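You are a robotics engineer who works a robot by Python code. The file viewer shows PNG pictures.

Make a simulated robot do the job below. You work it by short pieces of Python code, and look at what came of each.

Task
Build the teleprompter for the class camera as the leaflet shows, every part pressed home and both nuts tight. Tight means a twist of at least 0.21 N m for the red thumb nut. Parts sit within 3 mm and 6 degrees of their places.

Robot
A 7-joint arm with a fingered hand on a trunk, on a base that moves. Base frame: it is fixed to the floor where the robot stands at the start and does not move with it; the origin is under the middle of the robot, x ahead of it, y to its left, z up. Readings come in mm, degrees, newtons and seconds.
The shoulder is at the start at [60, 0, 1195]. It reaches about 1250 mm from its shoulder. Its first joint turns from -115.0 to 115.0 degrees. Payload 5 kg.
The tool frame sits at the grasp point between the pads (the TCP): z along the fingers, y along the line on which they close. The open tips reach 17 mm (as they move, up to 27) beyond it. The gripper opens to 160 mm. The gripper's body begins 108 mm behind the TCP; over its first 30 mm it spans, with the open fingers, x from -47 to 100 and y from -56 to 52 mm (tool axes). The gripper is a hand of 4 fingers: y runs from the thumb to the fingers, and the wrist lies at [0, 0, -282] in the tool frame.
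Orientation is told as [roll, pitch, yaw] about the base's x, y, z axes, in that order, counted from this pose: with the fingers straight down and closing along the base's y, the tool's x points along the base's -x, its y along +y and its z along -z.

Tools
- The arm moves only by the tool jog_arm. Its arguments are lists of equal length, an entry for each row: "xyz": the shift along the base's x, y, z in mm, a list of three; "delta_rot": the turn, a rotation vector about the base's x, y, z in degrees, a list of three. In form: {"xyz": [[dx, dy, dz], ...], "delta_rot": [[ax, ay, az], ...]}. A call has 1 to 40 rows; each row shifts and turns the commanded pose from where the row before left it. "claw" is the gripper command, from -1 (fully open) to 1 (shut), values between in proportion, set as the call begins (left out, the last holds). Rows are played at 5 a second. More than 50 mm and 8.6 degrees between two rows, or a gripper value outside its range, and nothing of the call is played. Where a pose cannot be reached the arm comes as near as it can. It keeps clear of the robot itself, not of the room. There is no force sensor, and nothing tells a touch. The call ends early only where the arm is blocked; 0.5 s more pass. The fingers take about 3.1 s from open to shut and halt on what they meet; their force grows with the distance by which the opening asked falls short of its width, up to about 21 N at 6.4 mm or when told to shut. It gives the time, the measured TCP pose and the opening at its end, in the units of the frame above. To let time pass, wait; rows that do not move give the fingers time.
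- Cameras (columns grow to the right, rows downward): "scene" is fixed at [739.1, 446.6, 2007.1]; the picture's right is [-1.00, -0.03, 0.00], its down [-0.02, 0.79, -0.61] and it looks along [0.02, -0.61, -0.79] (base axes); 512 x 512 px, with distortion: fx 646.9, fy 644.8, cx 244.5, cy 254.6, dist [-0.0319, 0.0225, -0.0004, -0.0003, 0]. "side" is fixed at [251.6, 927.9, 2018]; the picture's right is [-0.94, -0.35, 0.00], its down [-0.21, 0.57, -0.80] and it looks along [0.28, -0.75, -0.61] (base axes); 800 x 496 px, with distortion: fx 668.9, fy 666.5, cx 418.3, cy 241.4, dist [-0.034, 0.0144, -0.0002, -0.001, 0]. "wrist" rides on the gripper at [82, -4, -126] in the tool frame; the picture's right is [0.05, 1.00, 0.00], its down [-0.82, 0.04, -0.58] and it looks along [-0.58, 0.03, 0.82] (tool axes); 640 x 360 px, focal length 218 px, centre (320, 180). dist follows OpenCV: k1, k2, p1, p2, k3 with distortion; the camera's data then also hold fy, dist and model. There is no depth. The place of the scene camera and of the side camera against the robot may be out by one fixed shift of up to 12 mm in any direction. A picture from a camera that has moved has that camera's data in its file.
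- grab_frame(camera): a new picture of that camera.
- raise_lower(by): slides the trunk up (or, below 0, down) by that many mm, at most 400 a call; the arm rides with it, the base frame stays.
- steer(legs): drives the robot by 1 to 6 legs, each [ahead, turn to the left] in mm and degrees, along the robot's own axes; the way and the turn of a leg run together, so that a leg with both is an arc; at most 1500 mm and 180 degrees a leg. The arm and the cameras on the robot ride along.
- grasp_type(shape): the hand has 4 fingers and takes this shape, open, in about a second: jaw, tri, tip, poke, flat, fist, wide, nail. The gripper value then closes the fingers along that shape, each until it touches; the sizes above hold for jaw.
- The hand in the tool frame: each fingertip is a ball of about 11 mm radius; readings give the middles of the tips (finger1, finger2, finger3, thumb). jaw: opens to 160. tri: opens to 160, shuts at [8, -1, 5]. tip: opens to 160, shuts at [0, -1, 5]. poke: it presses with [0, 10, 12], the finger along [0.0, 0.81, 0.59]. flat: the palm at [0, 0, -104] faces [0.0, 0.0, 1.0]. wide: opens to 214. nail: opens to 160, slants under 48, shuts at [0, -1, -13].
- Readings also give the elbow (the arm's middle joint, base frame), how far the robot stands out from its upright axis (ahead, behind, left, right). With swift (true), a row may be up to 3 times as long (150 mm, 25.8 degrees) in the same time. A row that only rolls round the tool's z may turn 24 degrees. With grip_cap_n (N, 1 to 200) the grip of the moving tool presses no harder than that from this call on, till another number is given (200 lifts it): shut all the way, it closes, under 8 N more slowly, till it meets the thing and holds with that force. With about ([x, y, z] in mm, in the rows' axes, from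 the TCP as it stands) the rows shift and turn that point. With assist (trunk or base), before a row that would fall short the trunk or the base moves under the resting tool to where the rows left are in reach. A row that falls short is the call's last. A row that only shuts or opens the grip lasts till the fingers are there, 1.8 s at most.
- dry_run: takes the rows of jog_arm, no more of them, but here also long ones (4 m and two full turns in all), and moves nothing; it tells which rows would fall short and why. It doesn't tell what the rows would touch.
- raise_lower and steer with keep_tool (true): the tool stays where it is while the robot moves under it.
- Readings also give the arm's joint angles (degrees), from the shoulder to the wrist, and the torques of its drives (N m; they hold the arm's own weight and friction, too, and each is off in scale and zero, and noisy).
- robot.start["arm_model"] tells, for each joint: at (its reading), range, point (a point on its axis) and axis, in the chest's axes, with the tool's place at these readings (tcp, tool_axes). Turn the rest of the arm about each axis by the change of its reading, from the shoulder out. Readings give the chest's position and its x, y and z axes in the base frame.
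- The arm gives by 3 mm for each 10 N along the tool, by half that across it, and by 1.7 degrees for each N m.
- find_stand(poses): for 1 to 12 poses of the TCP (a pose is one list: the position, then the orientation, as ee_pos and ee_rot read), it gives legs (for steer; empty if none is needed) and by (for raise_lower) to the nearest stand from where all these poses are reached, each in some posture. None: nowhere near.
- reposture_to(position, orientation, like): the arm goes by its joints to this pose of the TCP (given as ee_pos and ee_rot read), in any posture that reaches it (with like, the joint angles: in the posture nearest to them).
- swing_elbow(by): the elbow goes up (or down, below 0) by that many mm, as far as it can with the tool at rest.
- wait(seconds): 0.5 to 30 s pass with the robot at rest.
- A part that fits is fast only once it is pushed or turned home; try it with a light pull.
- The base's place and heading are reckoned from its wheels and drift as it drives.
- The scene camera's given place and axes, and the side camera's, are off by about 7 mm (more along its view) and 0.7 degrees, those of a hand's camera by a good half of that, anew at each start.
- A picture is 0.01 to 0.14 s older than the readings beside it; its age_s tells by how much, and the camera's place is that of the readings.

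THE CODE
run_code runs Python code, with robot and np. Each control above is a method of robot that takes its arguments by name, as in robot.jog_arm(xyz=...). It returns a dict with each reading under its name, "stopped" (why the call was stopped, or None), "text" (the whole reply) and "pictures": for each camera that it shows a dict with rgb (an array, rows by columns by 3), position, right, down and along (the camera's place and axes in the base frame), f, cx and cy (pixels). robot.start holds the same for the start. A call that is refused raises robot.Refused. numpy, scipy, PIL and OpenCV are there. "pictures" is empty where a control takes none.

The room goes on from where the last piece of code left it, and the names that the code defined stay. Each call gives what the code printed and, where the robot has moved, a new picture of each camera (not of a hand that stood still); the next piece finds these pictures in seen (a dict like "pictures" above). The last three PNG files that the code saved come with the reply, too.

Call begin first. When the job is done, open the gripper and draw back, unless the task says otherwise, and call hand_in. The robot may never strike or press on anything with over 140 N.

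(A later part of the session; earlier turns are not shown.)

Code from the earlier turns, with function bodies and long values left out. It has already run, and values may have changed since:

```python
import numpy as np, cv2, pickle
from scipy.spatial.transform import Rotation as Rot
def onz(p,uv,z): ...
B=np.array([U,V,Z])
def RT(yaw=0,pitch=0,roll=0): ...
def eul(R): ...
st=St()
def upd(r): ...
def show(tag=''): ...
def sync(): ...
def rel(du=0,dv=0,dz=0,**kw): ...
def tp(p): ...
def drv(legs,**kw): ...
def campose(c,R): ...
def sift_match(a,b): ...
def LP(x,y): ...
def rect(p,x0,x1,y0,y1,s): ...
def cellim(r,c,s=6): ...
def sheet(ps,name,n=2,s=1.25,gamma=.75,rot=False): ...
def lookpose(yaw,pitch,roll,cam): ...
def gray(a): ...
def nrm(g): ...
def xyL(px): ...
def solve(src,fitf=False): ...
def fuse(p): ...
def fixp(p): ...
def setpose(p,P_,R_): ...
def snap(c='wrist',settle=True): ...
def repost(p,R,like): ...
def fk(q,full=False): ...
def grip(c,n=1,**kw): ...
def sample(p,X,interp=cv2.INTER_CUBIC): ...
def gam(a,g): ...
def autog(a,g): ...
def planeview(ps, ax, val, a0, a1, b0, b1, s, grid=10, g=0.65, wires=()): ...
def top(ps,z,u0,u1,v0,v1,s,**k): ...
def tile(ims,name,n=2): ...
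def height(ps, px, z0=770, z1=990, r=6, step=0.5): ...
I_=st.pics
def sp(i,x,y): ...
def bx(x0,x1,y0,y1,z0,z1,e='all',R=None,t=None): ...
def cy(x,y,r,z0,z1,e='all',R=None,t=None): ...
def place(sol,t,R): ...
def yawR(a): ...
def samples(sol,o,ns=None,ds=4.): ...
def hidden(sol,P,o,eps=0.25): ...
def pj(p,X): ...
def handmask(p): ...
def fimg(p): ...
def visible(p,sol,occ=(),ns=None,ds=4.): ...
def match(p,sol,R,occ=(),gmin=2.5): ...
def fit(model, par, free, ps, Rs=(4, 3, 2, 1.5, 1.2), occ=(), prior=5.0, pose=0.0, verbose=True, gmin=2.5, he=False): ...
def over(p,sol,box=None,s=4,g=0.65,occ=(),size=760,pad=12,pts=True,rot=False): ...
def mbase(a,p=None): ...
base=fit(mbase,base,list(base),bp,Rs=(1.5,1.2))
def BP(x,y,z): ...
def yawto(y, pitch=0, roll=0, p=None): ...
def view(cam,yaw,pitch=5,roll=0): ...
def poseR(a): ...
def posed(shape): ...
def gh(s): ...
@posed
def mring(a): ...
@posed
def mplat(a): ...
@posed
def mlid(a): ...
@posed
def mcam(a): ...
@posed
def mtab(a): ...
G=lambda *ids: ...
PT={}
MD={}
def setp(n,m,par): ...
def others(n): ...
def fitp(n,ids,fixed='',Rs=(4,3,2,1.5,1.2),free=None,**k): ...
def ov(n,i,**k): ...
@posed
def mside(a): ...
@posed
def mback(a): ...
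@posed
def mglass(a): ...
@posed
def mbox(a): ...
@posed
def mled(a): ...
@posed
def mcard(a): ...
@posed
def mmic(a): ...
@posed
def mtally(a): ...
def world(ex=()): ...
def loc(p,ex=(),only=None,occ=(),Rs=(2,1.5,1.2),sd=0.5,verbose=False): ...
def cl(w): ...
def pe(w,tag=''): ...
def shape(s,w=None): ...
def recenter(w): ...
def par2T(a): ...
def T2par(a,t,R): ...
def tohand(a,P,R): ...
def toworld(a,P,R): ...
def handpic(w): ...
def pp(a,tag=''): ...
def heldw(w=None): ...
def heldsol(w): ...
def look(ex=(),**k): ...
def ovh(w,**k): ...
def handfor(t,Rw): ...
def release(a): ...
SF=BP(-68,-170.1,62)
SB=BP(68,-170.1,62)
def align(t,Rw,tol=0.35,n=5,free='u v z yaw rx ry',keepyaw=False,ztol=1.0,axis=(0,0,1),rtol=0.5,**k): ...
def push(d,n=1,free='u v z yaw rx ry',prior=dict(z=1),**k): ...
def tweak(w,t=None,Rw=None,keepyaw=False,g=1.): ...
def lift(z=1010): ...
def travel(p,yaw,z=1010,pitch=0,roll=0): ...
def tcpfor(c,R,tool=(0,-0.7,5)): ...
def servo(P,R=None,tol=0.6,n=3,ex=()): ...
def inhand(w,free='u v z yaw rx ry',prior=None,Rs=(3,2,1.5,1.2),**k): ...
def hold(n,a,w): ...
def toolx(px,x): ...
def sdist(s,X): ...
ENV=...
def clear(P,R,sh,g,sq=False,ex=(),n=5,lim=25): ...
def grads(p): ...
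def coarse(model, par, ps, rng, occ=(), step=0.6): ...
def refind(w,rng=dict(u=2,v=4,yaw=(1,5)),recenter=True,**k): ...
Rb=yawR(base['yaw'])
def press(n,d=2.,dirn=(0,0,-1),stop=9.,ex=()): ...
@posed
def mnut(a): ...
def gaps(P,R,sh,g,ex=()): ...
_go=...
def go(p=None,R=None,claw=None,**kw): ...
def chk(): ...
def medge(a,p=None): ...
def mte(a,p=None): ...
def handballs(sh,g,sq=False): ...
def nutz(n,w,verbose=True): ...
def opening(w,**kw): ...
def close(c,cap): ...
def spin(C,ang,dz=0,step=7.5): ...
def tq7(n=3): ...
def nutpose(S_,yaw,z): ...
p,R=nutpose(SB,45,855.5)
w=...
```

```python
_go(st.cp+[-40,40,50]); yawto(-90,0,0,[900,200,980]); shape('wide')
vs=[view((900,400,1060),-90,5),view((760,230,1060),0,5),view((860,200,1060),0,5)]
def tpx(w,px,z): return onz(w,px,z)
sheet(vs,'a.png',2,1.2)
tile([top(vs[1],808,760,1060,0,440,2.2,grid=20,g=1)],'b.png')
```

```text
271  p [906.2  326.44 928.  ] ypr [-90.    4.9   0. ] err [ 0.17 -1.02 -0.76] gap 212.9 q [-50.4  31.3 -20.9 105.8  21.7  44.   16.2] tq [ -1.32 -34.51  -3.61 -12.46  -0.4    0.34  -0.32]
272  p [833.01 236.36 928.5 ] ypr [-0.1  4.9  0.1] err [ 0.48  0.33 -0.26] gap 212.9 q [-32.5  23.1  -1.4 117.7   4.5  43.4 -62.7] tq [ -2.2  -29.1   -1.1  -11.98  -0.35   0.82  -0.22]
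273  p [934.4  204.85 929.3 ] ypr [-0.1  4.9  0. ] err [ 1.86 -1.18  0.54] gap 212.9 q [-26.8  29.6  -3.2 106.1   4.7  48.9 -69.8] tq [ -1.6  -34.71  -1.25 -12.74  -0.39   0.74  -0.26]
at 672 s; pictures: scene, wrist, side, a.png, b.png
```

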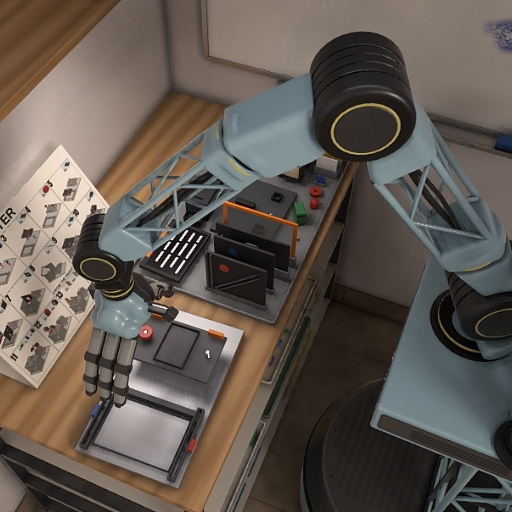

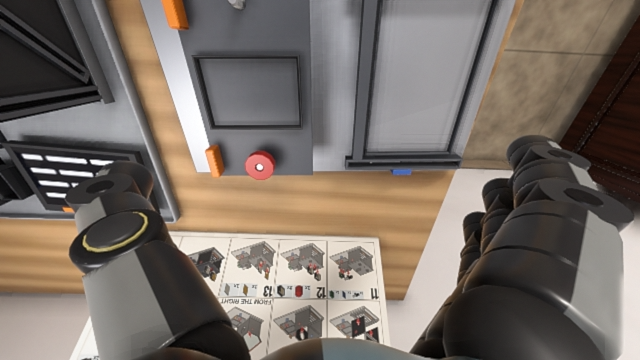

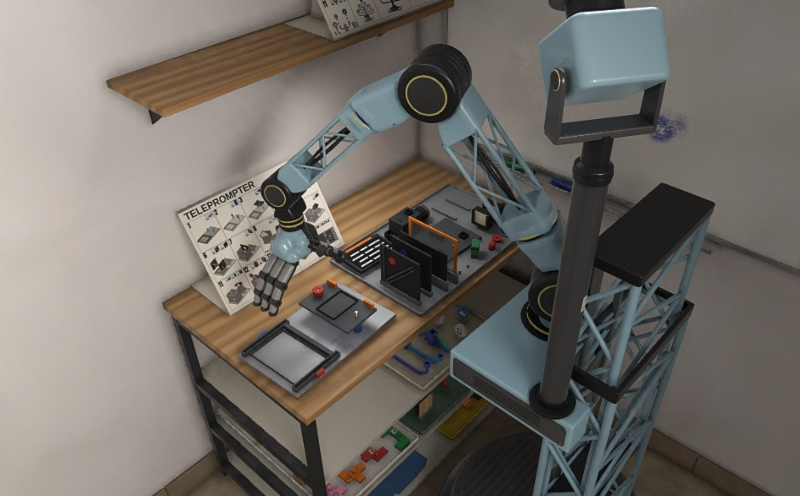

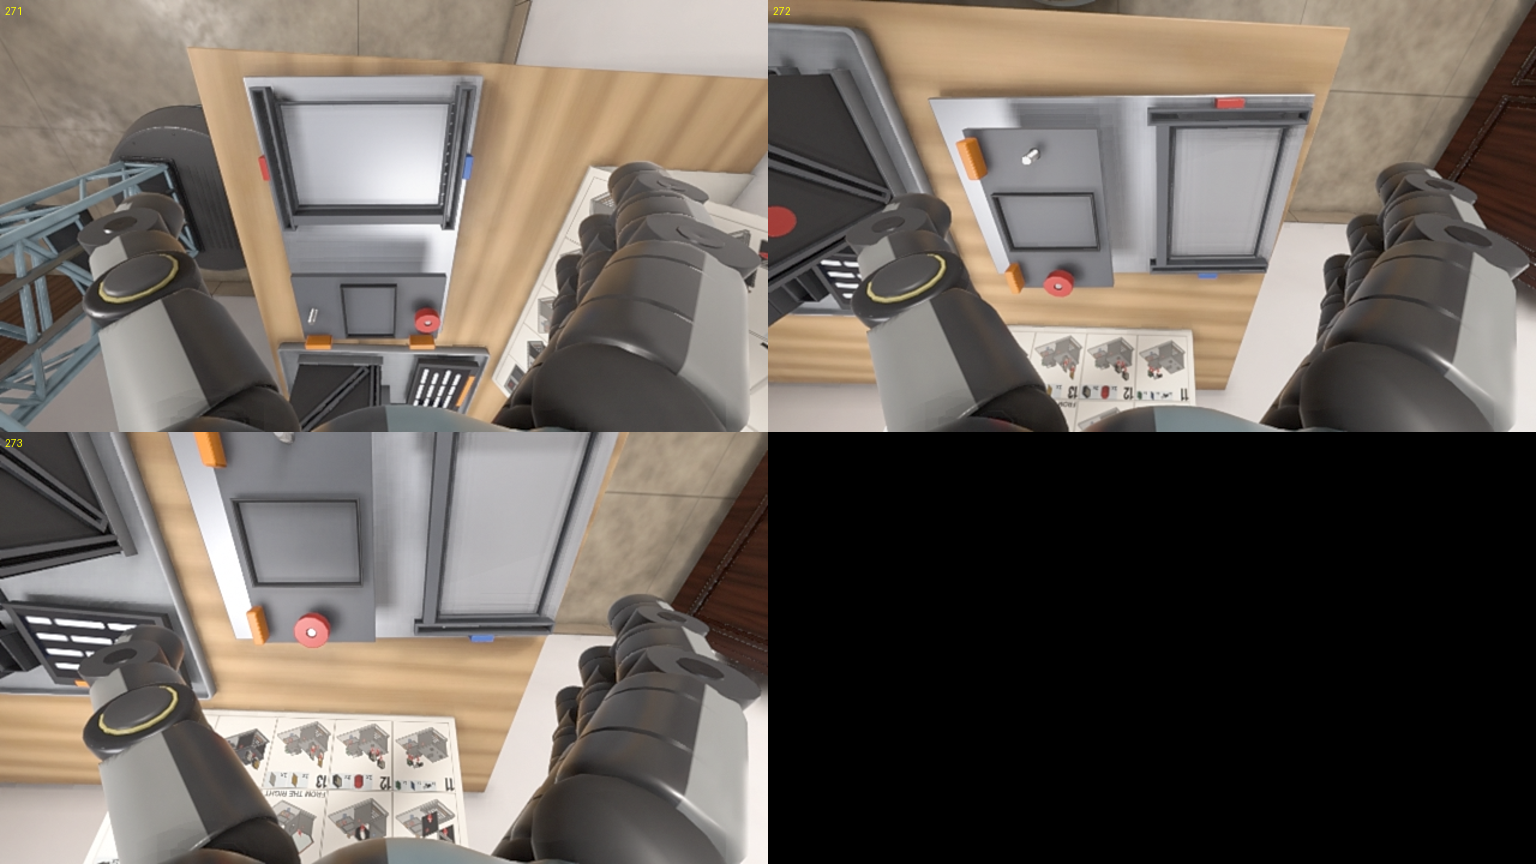

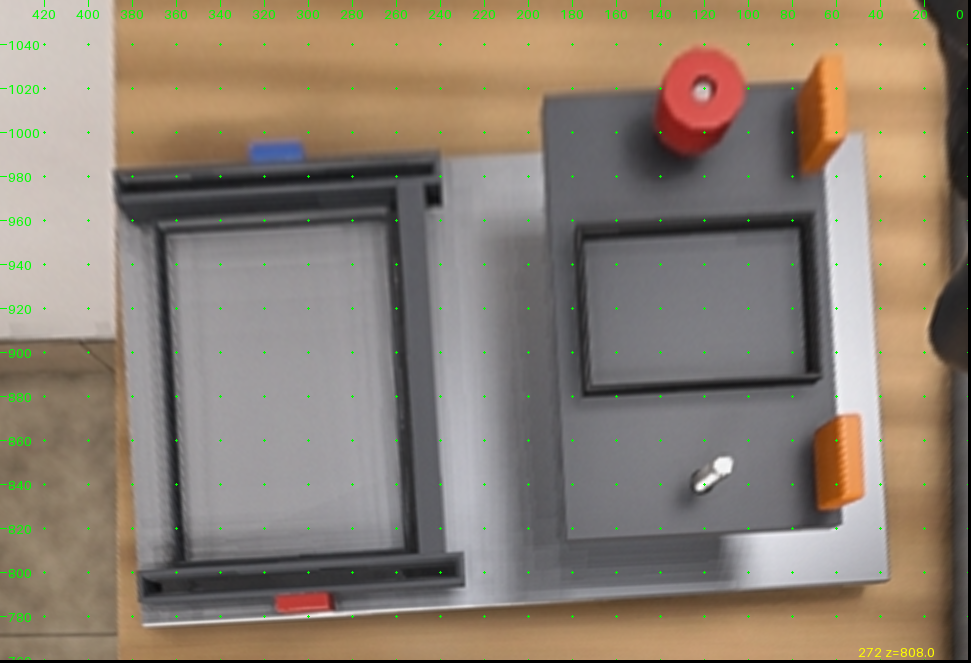

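```python
lib14=r'''
ASM=['base','sp1','sp2','plat','nut2']
def movedasm(nb):
    ob=PT['base']; dR=yawR(nb['yaw']-ob['yaw']); t0=np.array([ob['u'],ob['v'],0]); t1=np.array([nb['u'],nb['v'],0]); out={}
    for k in ASM:
        if k not in PT: continue
        t,R=par2T(PT[k]); q=T2par(PT[k],t1+dR@(t-t0),dR@R); out[k]=q
    return out
def masm(a,p=None): return [s for k,q in movedasm(a).items() for s in MD[k](q)]
def setbase(nb):
    global base,SF,SB,Rb
    PT.update(movedasm(nb)); base=PT['base']; SF=BP(-68,-170.1,62); SB=BP(68,-170.1,62); Rb=yawR(base['yaw'])
def rebase(ws,rng=None,Rs=(3,2,1.5,1.2)):
    for w in ws: loc(w,ASM,occ=masm(PT['base']))
    nb={k:PT['base'][k] for k in('u','v','z','yaw')}
    if rng: nb=coarse(masm,nb,ws,rng,step=1.0)
    nb=fit(masm,nb,'u v yaw',ws,Rs=Rs,pose=0.3); setbase(nb)
def shape(s,w=None):
    if s!=st.r['shape']:
        d=min(gaps(st.cp+st.cR[:,2]*10,st.cR,sh,g) for sh in(s,st.r['shape']) for g in(st.gap,80,120,160,214 if 'wide' in(s,st.r['shape']) else 160))
        assert d[0]>5,('no room to change shape',d)
        upd(robot.grasp_type(shape=s))
    if w is not None: opening(w,grip_cap_n=200)
def servo(P,R=None,tol=0.6,n=3,ex=()):
    P=np.array(P,float); e0=None
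    for i in range(n):
        w=look(ex); e=P-w['P']; dR=np.eye(3) if R is None else R@w['R'].T; er=Rot.from_matrix(dR).as_rotvec(degrees=True); print('  servo',w['id'],e,er)
        off=w['P']-st.cp
        if e0 is not None and np.linalg.norm(off-e0)>2.6: raise RuntimeError('servo: the hand does not follow %s'%(off-e0))
        if e0 is None: e0=off
        if (np.linalg.norm(e)<tol and np.linalg.norm(er)<.3) or i==n-1: break
        go(st.cp+e*(1 if np.linalg.norm(e)>1.5 else .7),(dR@st.cR) if np.linalg.norm(er)>.25 else None,step=10)
    return w
def rezero(w):
    # free air only: take the seen pose as the commanded one
    st.cp=w['P'].copy(); st.cR=w['R'].copy()
'''
open('lib14.py','w').write(lib14); exec(lib14)
PT['nut2'].update(u=SB[0],v=SB[1],z=845.5)
old=dict(PT['base']); setbase(dict(u=886.5,v=308.5,yaw=3.3))
rebase(vs,dict(u=4,v=4,yaw=(0.8,5))); pp(PT['base']); pp(old)
for w in vs: loc(w)
print([nutz('nut2',w) for w in vs]); PT['nut2']=fit(mnut,PT['nut2'],'z rx ry',vs,Rs=(2,1.2)); PT['nut2'].update(rx=0,ry=0)
fit(mplat,PT['plat'],'u v z yaw rx ry',vs,Rs=(2,1.2),occ=others('plat')); pp(PT['plat'])
tile([over(w,masm(PT['base']),size=700,g=0.8) for w in vs[:2]],'a.png')
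```

```text
fit n=1972 med|e|=0.21 in=0.75: u 887.96(0.19), v 308.35(0.18), yaw 3.41(0.03)
 u 887.96 v 308.35 z 794.54 yaw 3.41 rx 0.00 ry 0.00
 u 890.36 v 291.08 z 794.54 yaw -0.29 rx 0.00 ry 0.00
fit n=53 med|e|=0.22 in=0.68: z 846.52(0.23)
fit n=53 med|e|=0.16 in=0.75: z 845.98(0.20)
fit n=53 med|e|=0.29 in=0.58: z 847.06(0.31)
[846.5154071510608, 845.9833122691111, 847.0600398845221]
fit n=159 med|e|=0.26 in=0.70: z 846.44(0.21), rx -1.71(0.64), ry 0.28(0.65)
fit n=762 med|e|=0.23 in=0.68: u 897.86(0.06), v 138.29(0.08), z 840.10(0.10), yaw 3.05(0.06), rx 0.38(0.11), ry -0.00(0.08)
 u 897.90 v 138.07 z 839.80 yaw 3.30 rx 0.00 ry 0.00
at 672 s; pictures: a.png
```

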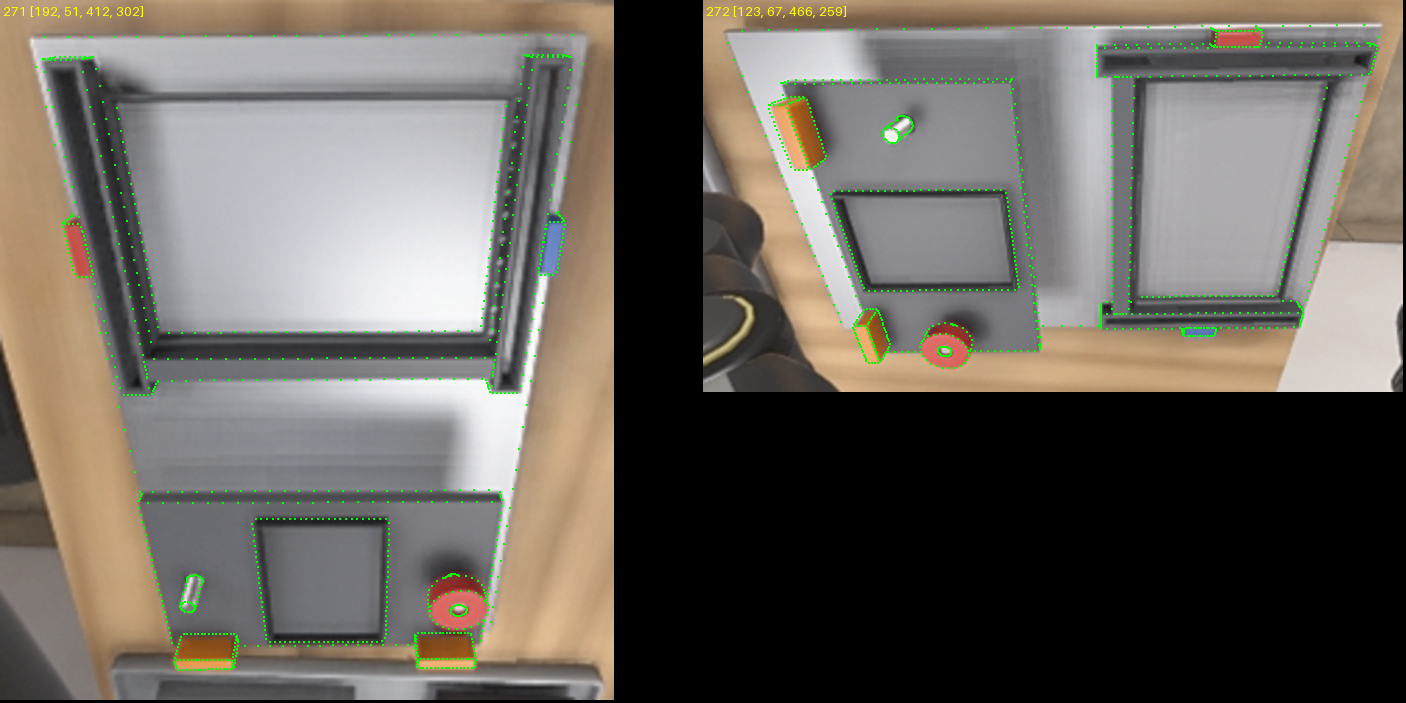

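```python
lift(970); shape('tip',40); rezero(look()); 
def nutpose(S_,yaw,z): R=RT(yaw+base['yaw'],0,1.5); return tcpfor([S_[0],S_[1],z],R,(0,-1.0,5)),R
p,R=nutpose(SB,45,855.8); yawto(45+base['yaw'],0,1.5,p+[0,0,50]); w=servo(p+[0,0,30],R,n=2)
go(st.cp+(p-w['P']),step=5); w=servo(p,None,n=3,tol=.7); pe(w); print('free',tq7(),st.tq)
tile([over(w,masm(PT['base']),size=900,g=0.7,box=(200,60,440,260))],'a.png')
```

```text
servo 275 [ -0.08  -0.93 -18.43] [0.23 0.06 0.06]
  servo 276 [ 0.81  0.38 -0.34] [0.22 0.06 0.07]
  servo 277 [-0.49  0.06 -0.33] [0. 0. 0.]
 277 P [965.78 143.11 861.16] ypr [48.34  0.12  1.27] P-cp [-0.24  0.49 -0.9 ] read-P [-0.18  1.33 -0.06] gap 40.3
free -0.2 [ -1.58 -35.35   0.89 -11.54  -0.4    0.75  -0.23]
at 685 s; pictures: scene, wrist, side, a.png
```

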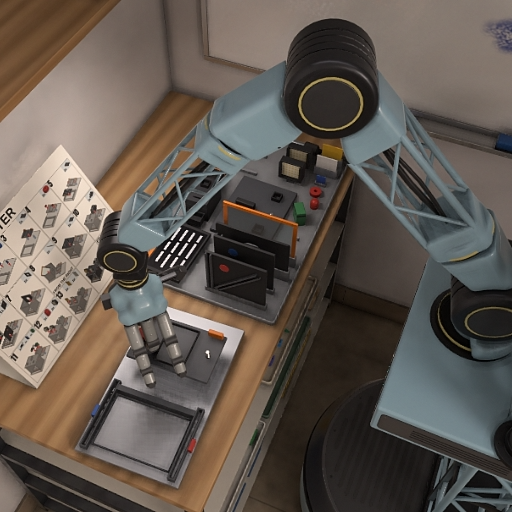

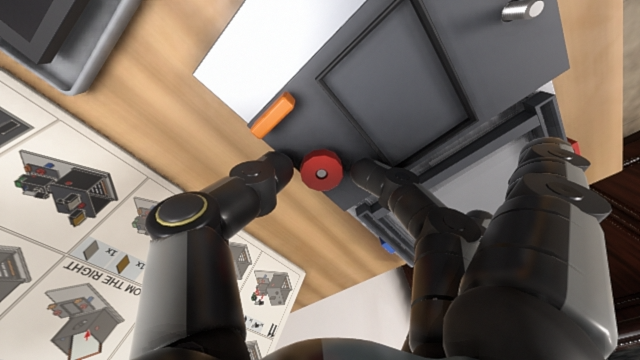

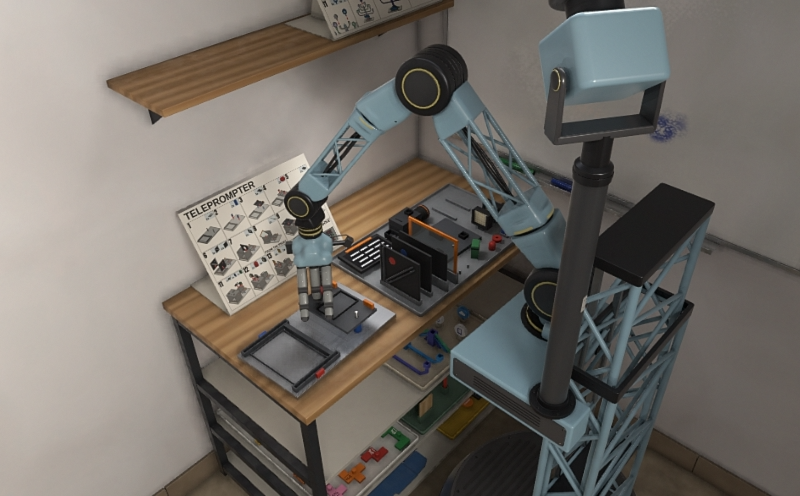

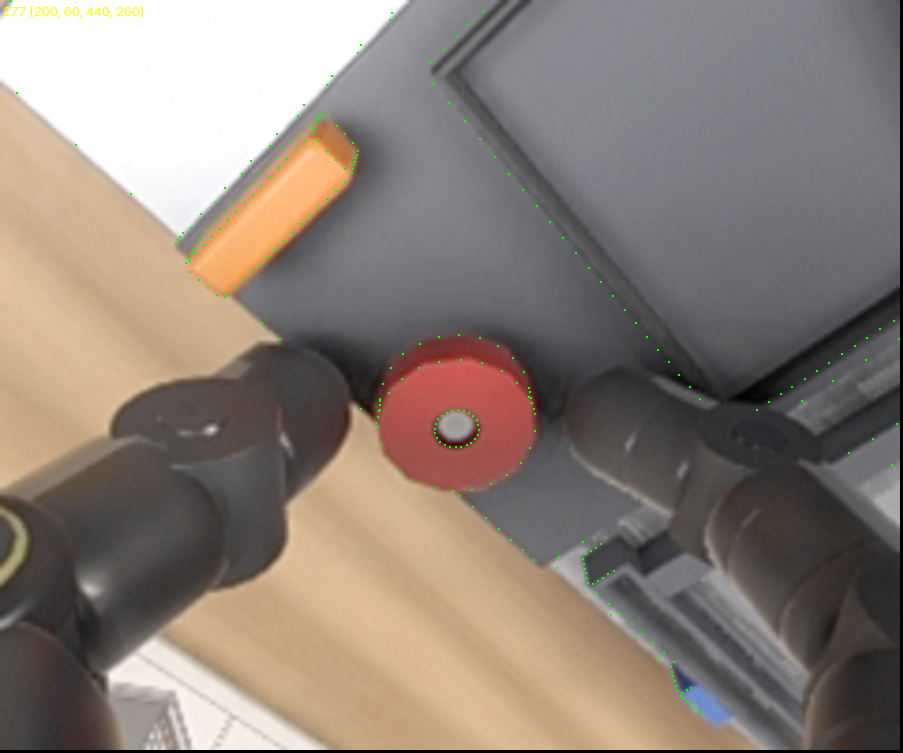

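```python
def nutphase(n,w):
    a=PT[n]; th_=np.radians(np.arange(0,360,1.)); rr=np.arange(12,17,.1)
    X=np.stack([a['u']+rr[None]*np.cos(th_[:,None]),a['v']+rr[None]*np.sin(th_[:,None]),np.full((360,len(rr)),a['z']+12.9)],-1)
    im=sample(w,X).astype(float); g=np.linalg.norm(np.diff(im,axis=1),axis=2); r=(g**2*rr[1:]).sum(1)/((g**2).sum(1)+1e-6)
    x=pj(w,X[:,30]).astype(int); ok=handmask(w)[x[:,1],x[:,0]]==0; r=np.clip(r-cv2.GaussianBlur(r[:,None],(1,0),sigmaX=1,sigmaY=12)[:,0],-.5,.5)*ok
    c=(r*np.exp(1j*12*th_)).sum(); return round(np.degrees(np.angle(c))/12%30,1),round(abs(c)/max(1,ok.sum()),2)
def stage(n,S_,ang,dz=0,lim=0.4):
    spin(S_,ang,dz); t=tq7(2)+0.21; w=look([n]); off=w['P']-st.cp-st.off
    print('%.0f tq %.2f Pz %.1f off'%(st.yaw,t,w['P'][2]),off,'gap',st.gap,'nut z %.2f'%nutz(n,w,False),'read-P',w['tp']-w['P'],st.tq[[1,3]],st.tips[[1,3],0],nutphase(n,w))
    return t<lim and np.linalg.norm(off)<3.2 and abs(st.gap-st.g0)<3
st.off=w['P']-st.cp; close(19,12); w=look(['nut2']); pe(w); print(st.tips[[1,3]],tq7(),nutz('nut2',w),nutphase('nut2',w)); i0=len(I_)-1
if np.linalg.norm(w['P']-st.cp-st.off)<2 and 22<st.gap<30:
    for i in range(6):
        if not stage('nut2',SB,-30,-0.3): break
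tile([over(I_[i],[cy(0,0,1,0,1)],box=(280,130,360,205),size=220,g='auto') for i in range(i0,len(I_))],'a.png',7)
```

```text
278 P [965.75 142.94 860.74] ypr [48.4   0.12  1.28] P-cp [-0.27  0.33 -1.32] read-P [-0.08  1.31  0.06] gap 25.7
fit n=38 med|e|=0.16 in=0.74: z 846.08(0.18)
[[ -0.4  21.8   6.5]
 [  0.4 -24.9   4.6]] -0.2 846.0811480856153 (np.float64(12.0), np.float64(0.07))
18 tq -0.06 Pz 860.4 off [ 0.15 -0.29 -0.45] gap 25.4 nut z 845.58 read-P [-0.11  1.65  0.1 ] [-35.23 -11.58] [-0.4  0.4] (np.float64(10.4), np.float64(0.11))
-12 tq 0.05 Pz 860.3 off [-0.06 -0.18 -0.23] gap 25.4 nut z 846.16 read-P [-0.19  1.56 -0.03] [-34.05 -10.12] [-0.4  0.4] (np.float64(9.9), np.float64(0.08))
-42 tq -0.02 Pz 860.3 off [ 0.13 -0.42  0.06] gap 25.5 nut z 846.42 read-P [-0.49  0.04 -0.12] [-33.79 -10.55] [-0.4  0.4] (np.float64(9.0), np.float64(0.1))
-72 tq 0.05 Pz 859.9 off [ 0.61 -0.47 -0.11] gap 25.6 nut z 846.38 read-P [-0.61  0.11  0.15] [-32.    -8.89] [-0.4  0.4] (np.float64(8.4), np.float64(0.07))
-102 tq 0.01 Pz 859.7 off [ 0.4  -0.48  0.06] gap 25.6 nut z 846.01 read-P [-0.27  0.14  0.18] [-31.84  -9.16] [-0.4  0.4] (np.float64(8.6), np.float64(0.11))
-132 tq 0.01 Pz 859.9 off [ 0.72 -0.57  0.53] gap 25.6 nut z 845.80 read-P [-0.12  0.69  0.61] [-32.51 -10.62] [-0.4  0.4] (np.float64(9.1), np.float64(0.08))
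at 701 s; pictures: scene, wrist, side, a.png
```

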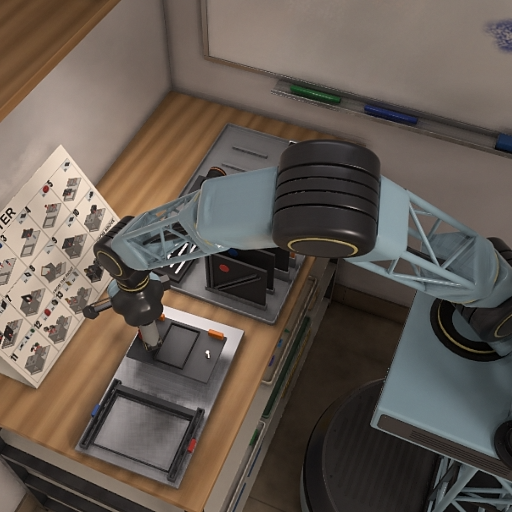

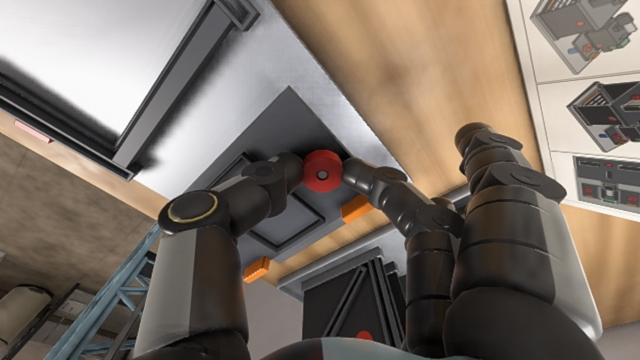

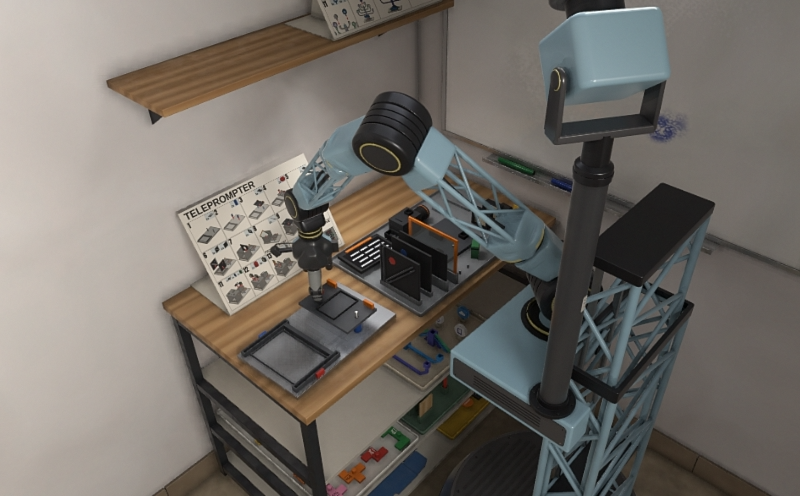

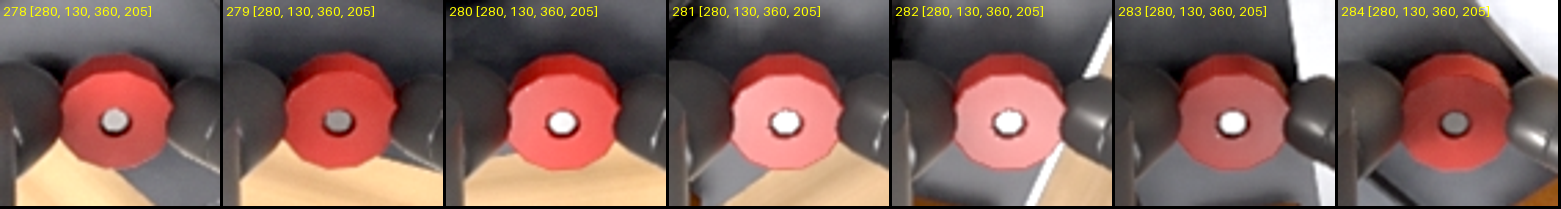

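```python
def regrip(n,S_,y0,zc):
    opening(40,grip_cap_n=200); st.allow={n,'plat'}; rel(dz=24,step=8); st.allow=set()
    w=look([n]); z=nutz(n,w,False); ph=nutphase(n,w)
    p,R=nutpose(S_,y0,zc); yawto(y0+base['yaw'],0,1.5,[st.cp[0],st.cp[1],st.cp[2]]); w=servo(p+[0,0,20],R,n=2,ex=[n])
    st.allow={n}; go(st.cp+(p-w['P']),step=6); w=servo(p,None,n=3,tol=.8,ex=[n]); st.allow=set(); st.off=w['P']-st.cp
    print('nut z %.2f'%z,'q',st.q); return w
def stroke(n,S_,y0,ang,zc,cap=12,dz=0,lim=.15,sub=45):
    w=regrip(n,S_,y0,zc); close(19,cap); w=look([n]); assert np.linalg.norm(w['P']-st.cp-st.off)<2.2 and 20<st.gap<30,(w['P']-st.cp-st.off,st.gap)
    k=int(round(abs(ang)/sub))
    for i in range(k):
        if not stage(n,S_,ang/k,dz/k,lim): return False
    return True
ok=stroke('nut2',SB,45,-270,854.8,dz=-0.8); i1=len(I_)-1
tile([over(I_[i],[cy(0,0,1,0,1)],box=(280,130,360,205),size=220,g='auto') for i in range(i1-6,i1+1)],'a.png',7)
```

```text
servo 286 [-0.12  0.53 -2.14] [0.41 0.08 0.17]
  servo 287 [ 0.06 -0.11 -0.67] [-0.09 -0.12 -0.32]
  servo 288 [-0.82 -0.11  0.08] [0. 0. 0.]
  servo 289 [-0.85 -0.09  0.04] [0. 0. 0.]
  servo 290 [ 0.08 -0.21 -0.19] [0. 0. 0.]
nut z 845.84 q [ -14.4   34.2    4.8  109.2   -2.1   37.6 -119.3]
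Traceback (most recent call last):
  File "code85", line 14, in <module>
    ok=stroke('nut2',SB,45,-270,854.8,dz=-0.8); i1=len(I_)-1
  File "code85", line 9, in stroke
    w=regrip(n,S_,y0,zc); close(19,cap); w=look([n]); assert np.linalg.norm(w['P']-st.cp-st.off)<2.2 and 20<st.gap<30,(w['P']-st.cp-st.off,st.gap)
                                                             ^^^^^^^^^^^^^^^^^^^^^^^^^^^^^^^^^^^^^^^^^^^^^^^^^^^^^^^^
AssertionError: (array([ 0.39,  0.3 , -0.86]), 30.3)
at 724 s; pictures: scene, wrist, side
```

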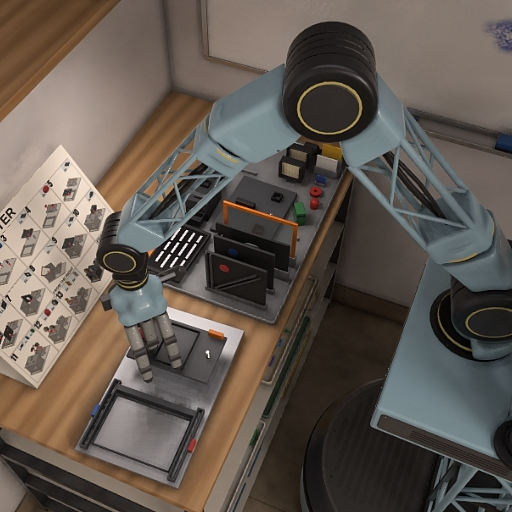

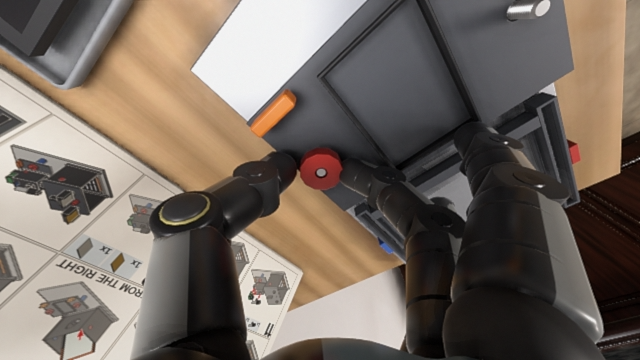

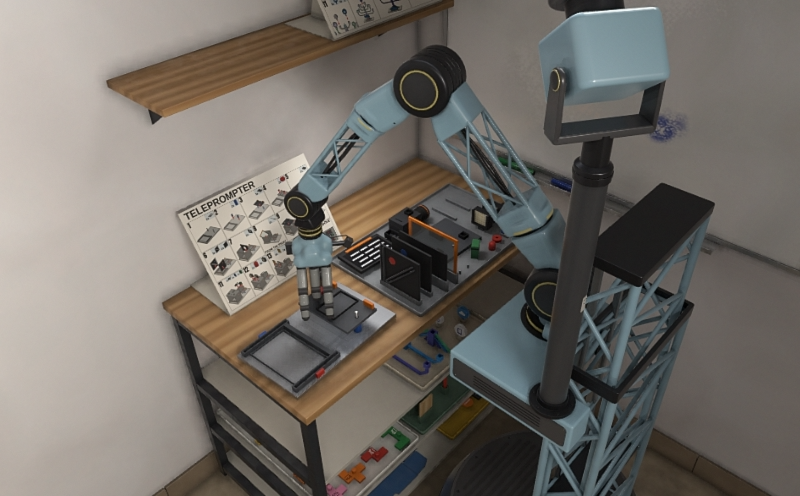

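```python
print(st.tips[[1,3]],st.w['P'])
def stroke(n,S_,y0,ang,zc,cap=12,dz=0,lim=.15,sub=45,re=True):
    if re: w=regrip(n,S_,y0,zc)
    close(19,cap); w=look([n]); print('grip',st.gap,st.tips[[1,3]].ravel(),w['P']); assert np.linalg.norm(w['P']-st.cp-st.off)<2.2 and 20<st.gap<28.5,(w['P']-st.cp-st.off,st.gap)
    k=int(round(abs(ang)/sub))
    for i in range(k):
        if not stage(n,S_,ang/k,dz/k,lim): return False
    return True
opening(36,grip_cap_n=200); p,R=nutpose(SB,45,855.8); w=servo(p,None,n=3,tol=.7,ex=['nut2']); st.off=w['P']-st.cp
ok=stroke('nut2',SB,45,-270,855.8,dz=-0.8,re=False); i1=len(I_)-1
tile([over(I_[i],[cy(0,0,1,0,1)],box=(280,130,360,205),size=220,g='auto') for i in range(i1-6,i1+1)],'a.png',7)
```

```text
[[ -0.5  20.4   5.3]
 [  0.  -31.2   4.4]] [965.61 143.68 859.16]
  servo 292 [ 1.01 -0.17  0.33] [0. 0. 0.]
  servo 293 [0.41 0.47 0.23] [0. 0. 0.]
grip 25.9 [ -0.3  22.1   5.1   0.4 -24.1   3.8] [966.13 142.38 859.77]
3 tq 0.00 Pz 859.6 off [ 0.73 -0.13 -0.83] gap 25.3 nut z 845.23 read-P [-0.25  0.31  0.17] [-35.24 -11.45] [-0.2 -0.1] (np.float64(18.8), np.float64(0.08))
-42 tq -0.04 Pz 859.9 off [ 0.26 -0.21 -0.4 ] gap 25.4 nut z 846.11 read-P [-0.1   0.7  -0.03] [-34.57 -10.93] [ 0.  -0.1] (np.float64(3.2), np.float64(0.08))
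-87 tq -0.05 Pz 859.7 off [ 0.13 -0.16 -0.46] gap 25.4 nut z 844.25 read-P [-0.25  0.65  0.17] [-33.92 -11.34] [-0.6  0.2] (np.float64(17.7), np.float64(0.06))
-132 tq -0.16 Pz 859.8 off [-0.4   0.66 -0.23] gap 25.4 nut z 844.92 read-P [ 0.33  0.25 -0.13] [-33.3   -8.47] [-0.6  0.2] (np.float64(3.5), np.float64(0.06))
-177 tq -0.07 Pz 859.7 off [ 0.06  0.65 -0.2 ] gap 25.3 nut z 845.14 read-P [0.59 1.16 1.08] [-32.59  -7.23] [-0.6  0.2] (np.float64(18.2), np.float64(0.05))
-222 tq -0.01 Pz 859.8 off [-0.14  0.34 -0.  ] gap 25.0 nut z 844.40 read-P [1.18 0.97 1.31] [-33.7   -7.04] [-0.6  0.2] (np.float64(1.8), np.float64(0.07))
at 746 s; pictures: scene, wrist, side, a.png
```

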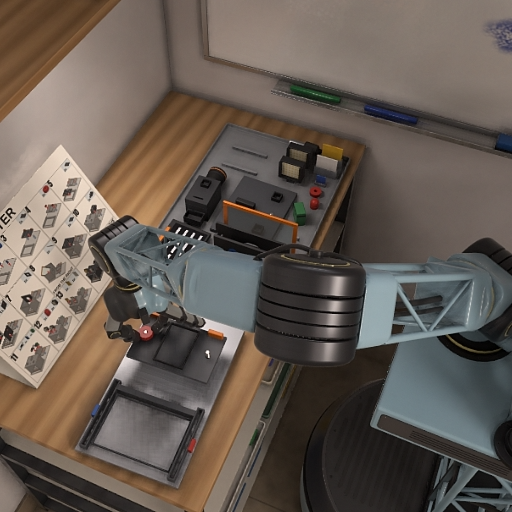

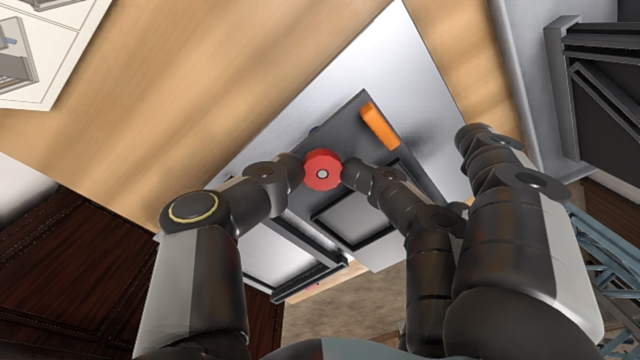

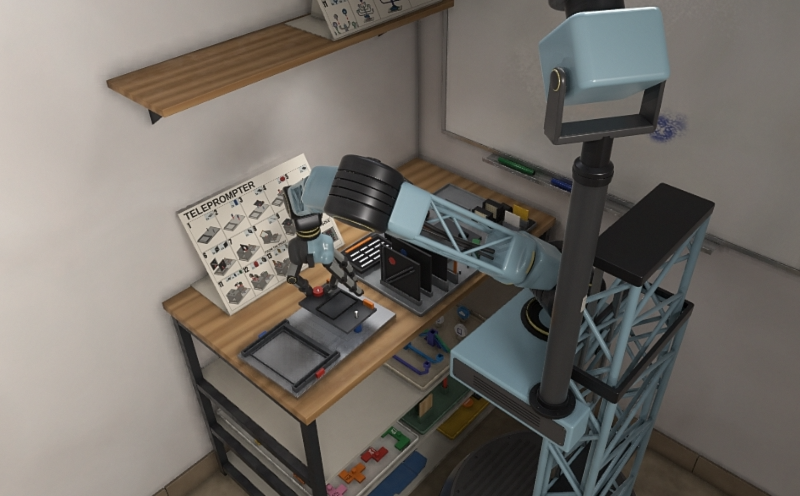

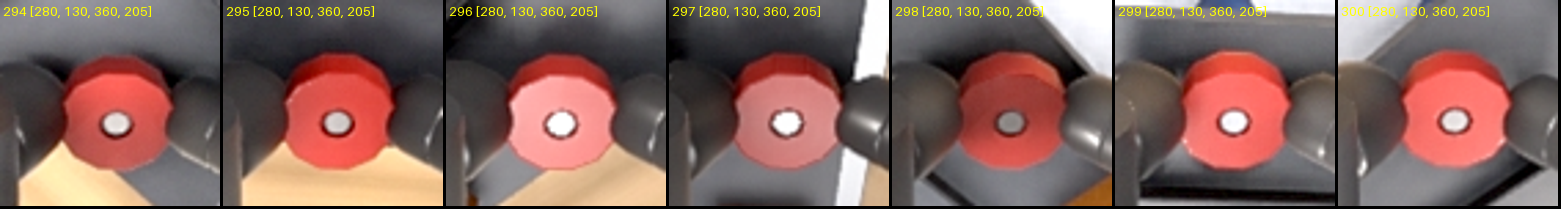

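```python
import io,contextlib
def quiet(f,*a,**k):
    s=io.StringIO()
    try:
        with contextlib.redirect_stdout(s): r=f(*a,**k)
    finally: print('\n'.join(l for l in s.getvalue().splitlines() if not l.startswith('  servo')))
    return r
def stage(n,S_,ang,dz=0,lim=0.4):
    spin(S_,ang,dz); t=tq7(2)+0.21; w=look([n]); off=w['P']-st.cp-st.off
    print('%.0f tq %.2f Pz %.1f off'%(st.yaw,t,w['P'][2]),off,'gap',st.gap,'nut z %.2f'%nutz(n,w,False),'read-P',w['tp']-w['P'],st.tq[[1,3]],st.tips[[1,3],0],'phase %.1f'%nutphase(n,w)[0])
    return t<lim and np.linalg.norm(off)<3.2 and abs(st.gap-st.g0)<3
ims=[]
for k in range(2):
    ok=quiet(stroke,'nut2',SB,45,-270,856.0); ims.append(over(I_[-1],[cy(0,0,1,0,1)],box=(280,130,360,205),size=300,g='auto'))
    if not ok: break
tile(ims,'a.png',4)
```

```text
nut z 844.40 q [ -16.7   33.8    1.9  109.4    0.4   37.4 -121.1]
grip 24.6 [  0.6  21.    5.8  -0.5 -25.    3.9] [965.55 142.52 860.67]
3 tq -0.06 Pz 860.7 off [-0.17 -0.53 -0.62] gap 23.9 nut z 843.86 read-P [0.94 0.7  0.15] [-35.63 -11.38] [ 0.6 -0.1] phase 17.7
-42 tq -0.03 Pz 861.0 off [-0.39  0.21 -0.32] gap 23.9 nut z 842.99 read-P [-0.33  0.96 -0.94] [-36.24 -12.86] [ 0.6 -0.1] phase 2.1
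-87 tq -0.06 Pz 860.3 off [-0.    1.05 -1.04] gap 23.9 nut z 842.84 read-P [-0.51  0.81 -0.72] [-33.56 -10.84] [ 0.6 -0.1] phase 16.8
-132 tq -0.07 Pz 860.9 off [-0.11  0.66 -0.43] gap 23.8 nut z 843.04 read-P [0.04 1.38 0.16] [-33.84  -9.56] [ 0.6 -0.1] phase 2.0
-177 tq 0.05 Pz 860.7 off [ 0.17  0.73 -0.68] gap 23.8 nut z 844.01 read-P [0.37 1.29 0.22] [-33.13  -7.46] [ 0.6 -0.1] phase 15.5
-222 tq -0.02 Pz 860.2 off [-0.04  0.44 -1.14] gap 23.7 nut z 843.38 read-P [1.57 0.5  0.58] [-33.54  -6.39] [ 0.6 -0.1] phase 0.7
nut z 842.90 q [ -18.3   34.1    0.1  109.1    1.5   37.5 -121.8]
grip 26.4 [ -0.1  21.3   4.9   0.3 -25.2   3.9] [966.62 143.68 859.9 ]
3 tq -0.05 Pz 860.1 off [ 0.21 -0.78  0.05] gap 25.8 nut z 843.01 read-P [-0.45  0.36  0.85] [-34.25  -9.89] [-0.1 -0.7] phase 15.6
-42 tq -0.02 Pz 860.0 off [ 0.01 -0.93  0.04] gap 25.7 nut z 842.29 read-P [-0.9   0.88  0.25] [-33.4   -9.48] [-0.2 -0.7] phase 0.4
-87 tq -0.01 Pz 859.7 off [ 0.14 -0.56 -0.32] gap 25.3 nut z 842.22 read-P [-0.68  1.39 -0.09] [-33.36 -10.67] [-0.2 -0.7] phase 16.1
-132 tq -0.02 Pz 860.2 off [-0.41 -0.96  0.19] gap 25.3 nut z 842.89 read-P [0.47 0.81 0.41] [-33.08  -8.52] [-0.2 -0.7] phase 0.7
-177 tq 0.01 Pz 860.0 off [-0.63 -1.1  -0.  ] gap 24.9 nut z 843.10 read-P [0.64 0.77 0.5 ] [-33.27  -7.09] [-0.2 -0.7] phase 15.4
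-222 tq -0.04 Pz 859.7 off [-1.03 -0.66 -0.29] gap 24.9 nut z 843.02 read-P [0.9  1.14 0.69] [-32.73  -7.16] [-0.5 -0.4] phase 29.3
at 817 s; pictures: scene, wrist, side, a.png
```

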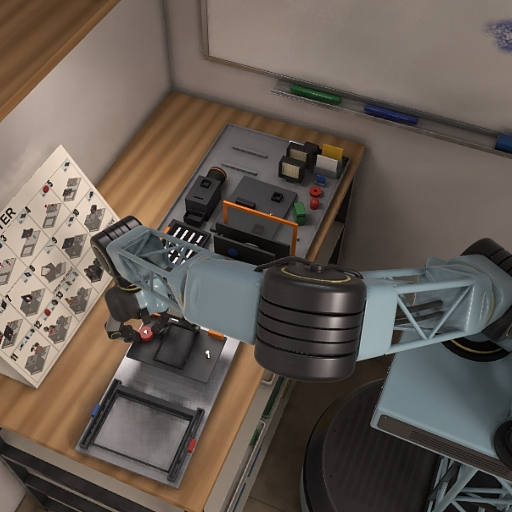

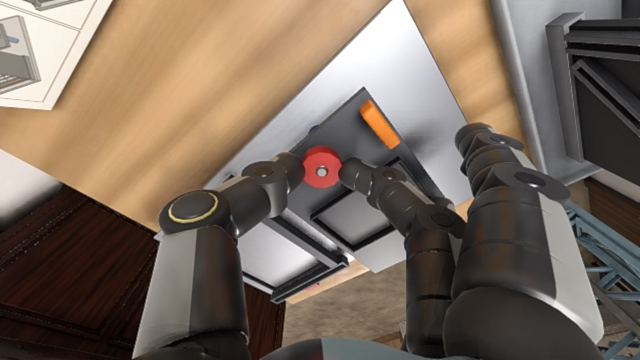

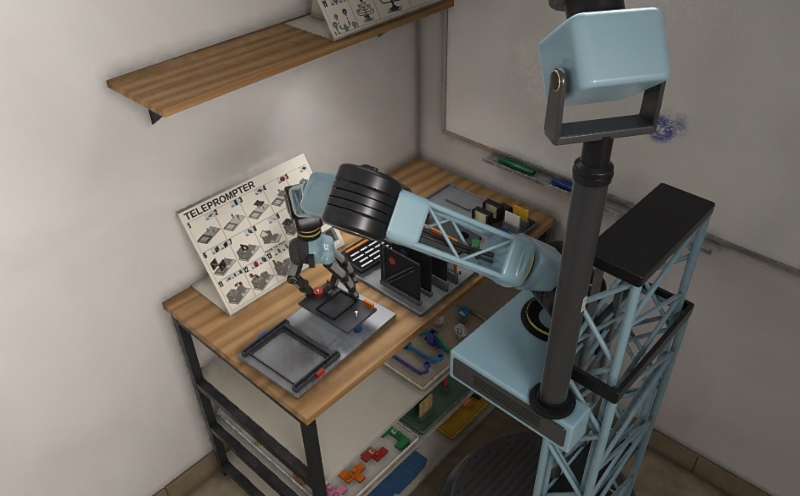

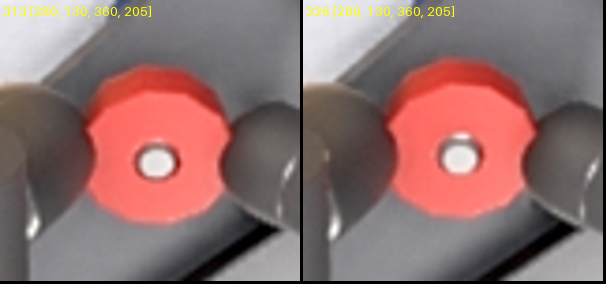

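```python
ims=[]
for k in range(3):
    ok=quiet(stroke,'nut2',SB,45,-270,855.8,lim=.12); ims.append(over(I_[-1],[cy(0,0,1,0,1)],box=(280,130,360,205),size=300,g='auto'))
    if not ok: break
tile(ims,'a.png',4)
```

```text
nut z 842.57 q [ -19.9   34.1   -2.1  109.1    3.8   37.5 -124. ]
grip 23.7 [  0.4  21.7   6.5  -0.2 -23.5   3.8] [966.04 143.49 861.26]
3 tq -0.06 Pz 859.7 off [ 0.71  0.05 -1.08] gap 23.2 nut z 842.03 read-P [ 0.5  -0.2  -0.54] [-34.83 -11.58] [ 0.4 -0.2] phase 17.2
-42 tq -0.02 Pz 860.1 off [ 0.8   0.61 -0.75] gap 23.2 nut z 841.40 read-P [-0.03  1.43  1.43] [-34.21 -11.02] [ 0.4 -0.3] phase 1.5
-87 tq -0.10 Pz 860.1 off [ 1.36  0.75 -0.75] gap 23.2 nut z 841.37 read-P [-0.44  1.11  0.73] [-32.76  -8.92] [ 0.4 -0.3] phase 16.6
-132 tq -0.02 Pz 859.9 off [ 1.58  0.19 -0.87] gap 23.2 nut z 841.63 read-P [-0.61  0.5   0.76] [-32.68  -8.16] [ 0.4 -0.3] phase 1.3
-177 tq -0.02 Pz 860.1 off [ 1.46 -0.72 -0.68] gap 22.6 nut z 842.17 read-P [-0.35  0.42  0.77] [-33.99  -7.38] [ 0.4 -0.3] phase 15.9
-222 tq -0.02 Pz 859.7 off [ 0.26 -0.76 -1.11] gap 22.5 nut z 841.77 read-P [0.63 1.55 0.5 ] [-34.71  -7.96] [ 0.4 -0.3] phase 0.0
nut z 841.75 q [ -20.9   34.    -3.4  109.3    5.    37.5 -124.8]
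grip 24.3 [ -0.1  21.3   5.7  -0.2 -25.2   3.8] [965.74 142.82 860.08]
3 tq -0.05 Pz 860.2 off [-0.31  0.17 -0.5 ] gap 23.9 nut z 840.33 read-P [-0.86  0.19  0.58] [-35.25 -11.56] [-0.1  0.1] phase 16.5
-42 tq -0.04 Pz 860.5 off [ 0.52 -0.   -0.21] gap 23.4 nut z 841.86 read-P [ 0.74  1.14 -0.11] [-34.13 -10.81] [-0.1  0.1] phase 28.7
-87 tq 0.04 Pz 860.2 off [ 0.55 -0.27 -0.51] gap 23.4 nut z 840.66 read-P [0.8  1.66 0.19] [-33.09  -8.46] [-0.1  0.1] phase 16.7
-132 tq 0.22 Pz 860.6 off [ 0.66 -0.12 -0.08] gap 23.8 nut z 841.00 read-P [ 1.12  1.3  -0.04] [-33.37  -7.94] [-0.1  0.1] phase 5.0
at 880 s; pictures: scene, wrist, side, a.png
```

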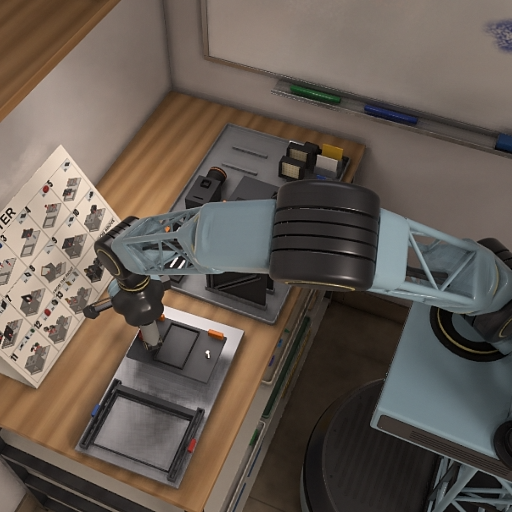

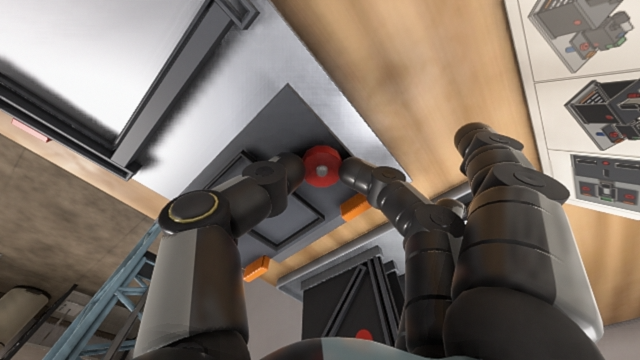

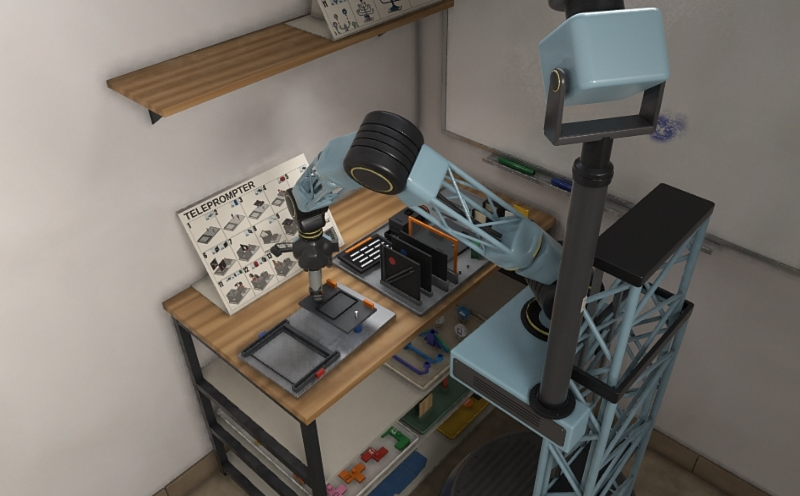

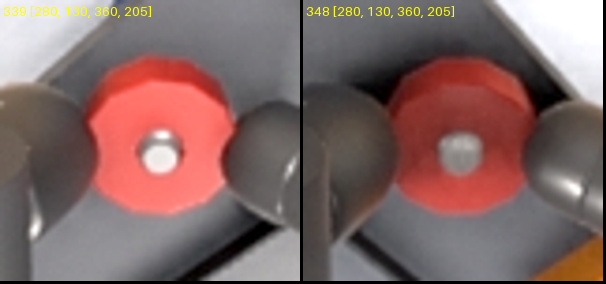

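```python
def tighten(n,S_,target=0.36,k=8,step=-8):
    close(17,200); print('grip',st.gap,st.tips[[1,3]].ravel(),tq7(4)+.21)
    for i in range(k):
        spin(S_,step); t=tq7(5)+0.21; w=look([n]); off=w['P']-st.cp-st.off
        print('%.0f tq %.2f Pz %.1f off'%(st.yaw,t,w['P'][2]),off,'gap',st.gap,'yaw seen/read %.1f %.1f'%(eul(w['R'])[0],eul(w['tR'])[0]),st.tq[[1,3]],st.tips[[1,3]].ravel(),'phase %.1f'%nutphase(n,w)[0])
        if t>target or np.linalg.norm(off)>3.2 or abs(st.gap-st.g0)>3: break
    return w
w=tighten('nut2',SB,k=5)
```

```text
grip 23.4 [ -0.1  21.3   5.7   0.1 -23.4   3.9] 0.19
-140 tq 0.22 Pz 860.6 off [ 0.48 -0.31 -0.12] gap 23.6 yaw seen/read -139.0 -139.0 [-32.13  -6.55] [ -0.1  21.3   5.7   0.1 -23.4   3.9] phase 29.0
-148 tq 0.22 Pz 860.6 off [ 0.63 -0.31 -0.09] gap 23.6 yaw seen/read -147.0 -146.9 [-32.86  -8.24] [ -0.1  21.3   5.7   0.1 -23.4   3.9] phase 19.9
-156 tq 0.29 Pz 860.9 off [ 0.5  -0.44  0.15] gap 23.6 yaw seen/read -154.8 -154.7 [-32.41  -6.99] [ -0.1  21.3   5.7   0.1 -23.4   3.9] phase 12.1
-164 tq 0.32 Pz 861.1 off [ 0.25 -0.42  0.38] gap 23.6 yaw seen/read -163.0 -162.9 [-32.54  -6.34] [ -0.1  21.3   5.7   0.1 -23.4   3.9] phase 5.2
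-172 tq 0.38 Pz 861.3 off [ 0.34 -0.82  0.6 ] gap 23.6 yaw seen/read -171.2 -171.2 [-33.    -7.08] [ -0.1  21.3   5.7   0.1 -23.4   3.9] phase 29.0
at 899 s; pictures: scene, wrist, side
```

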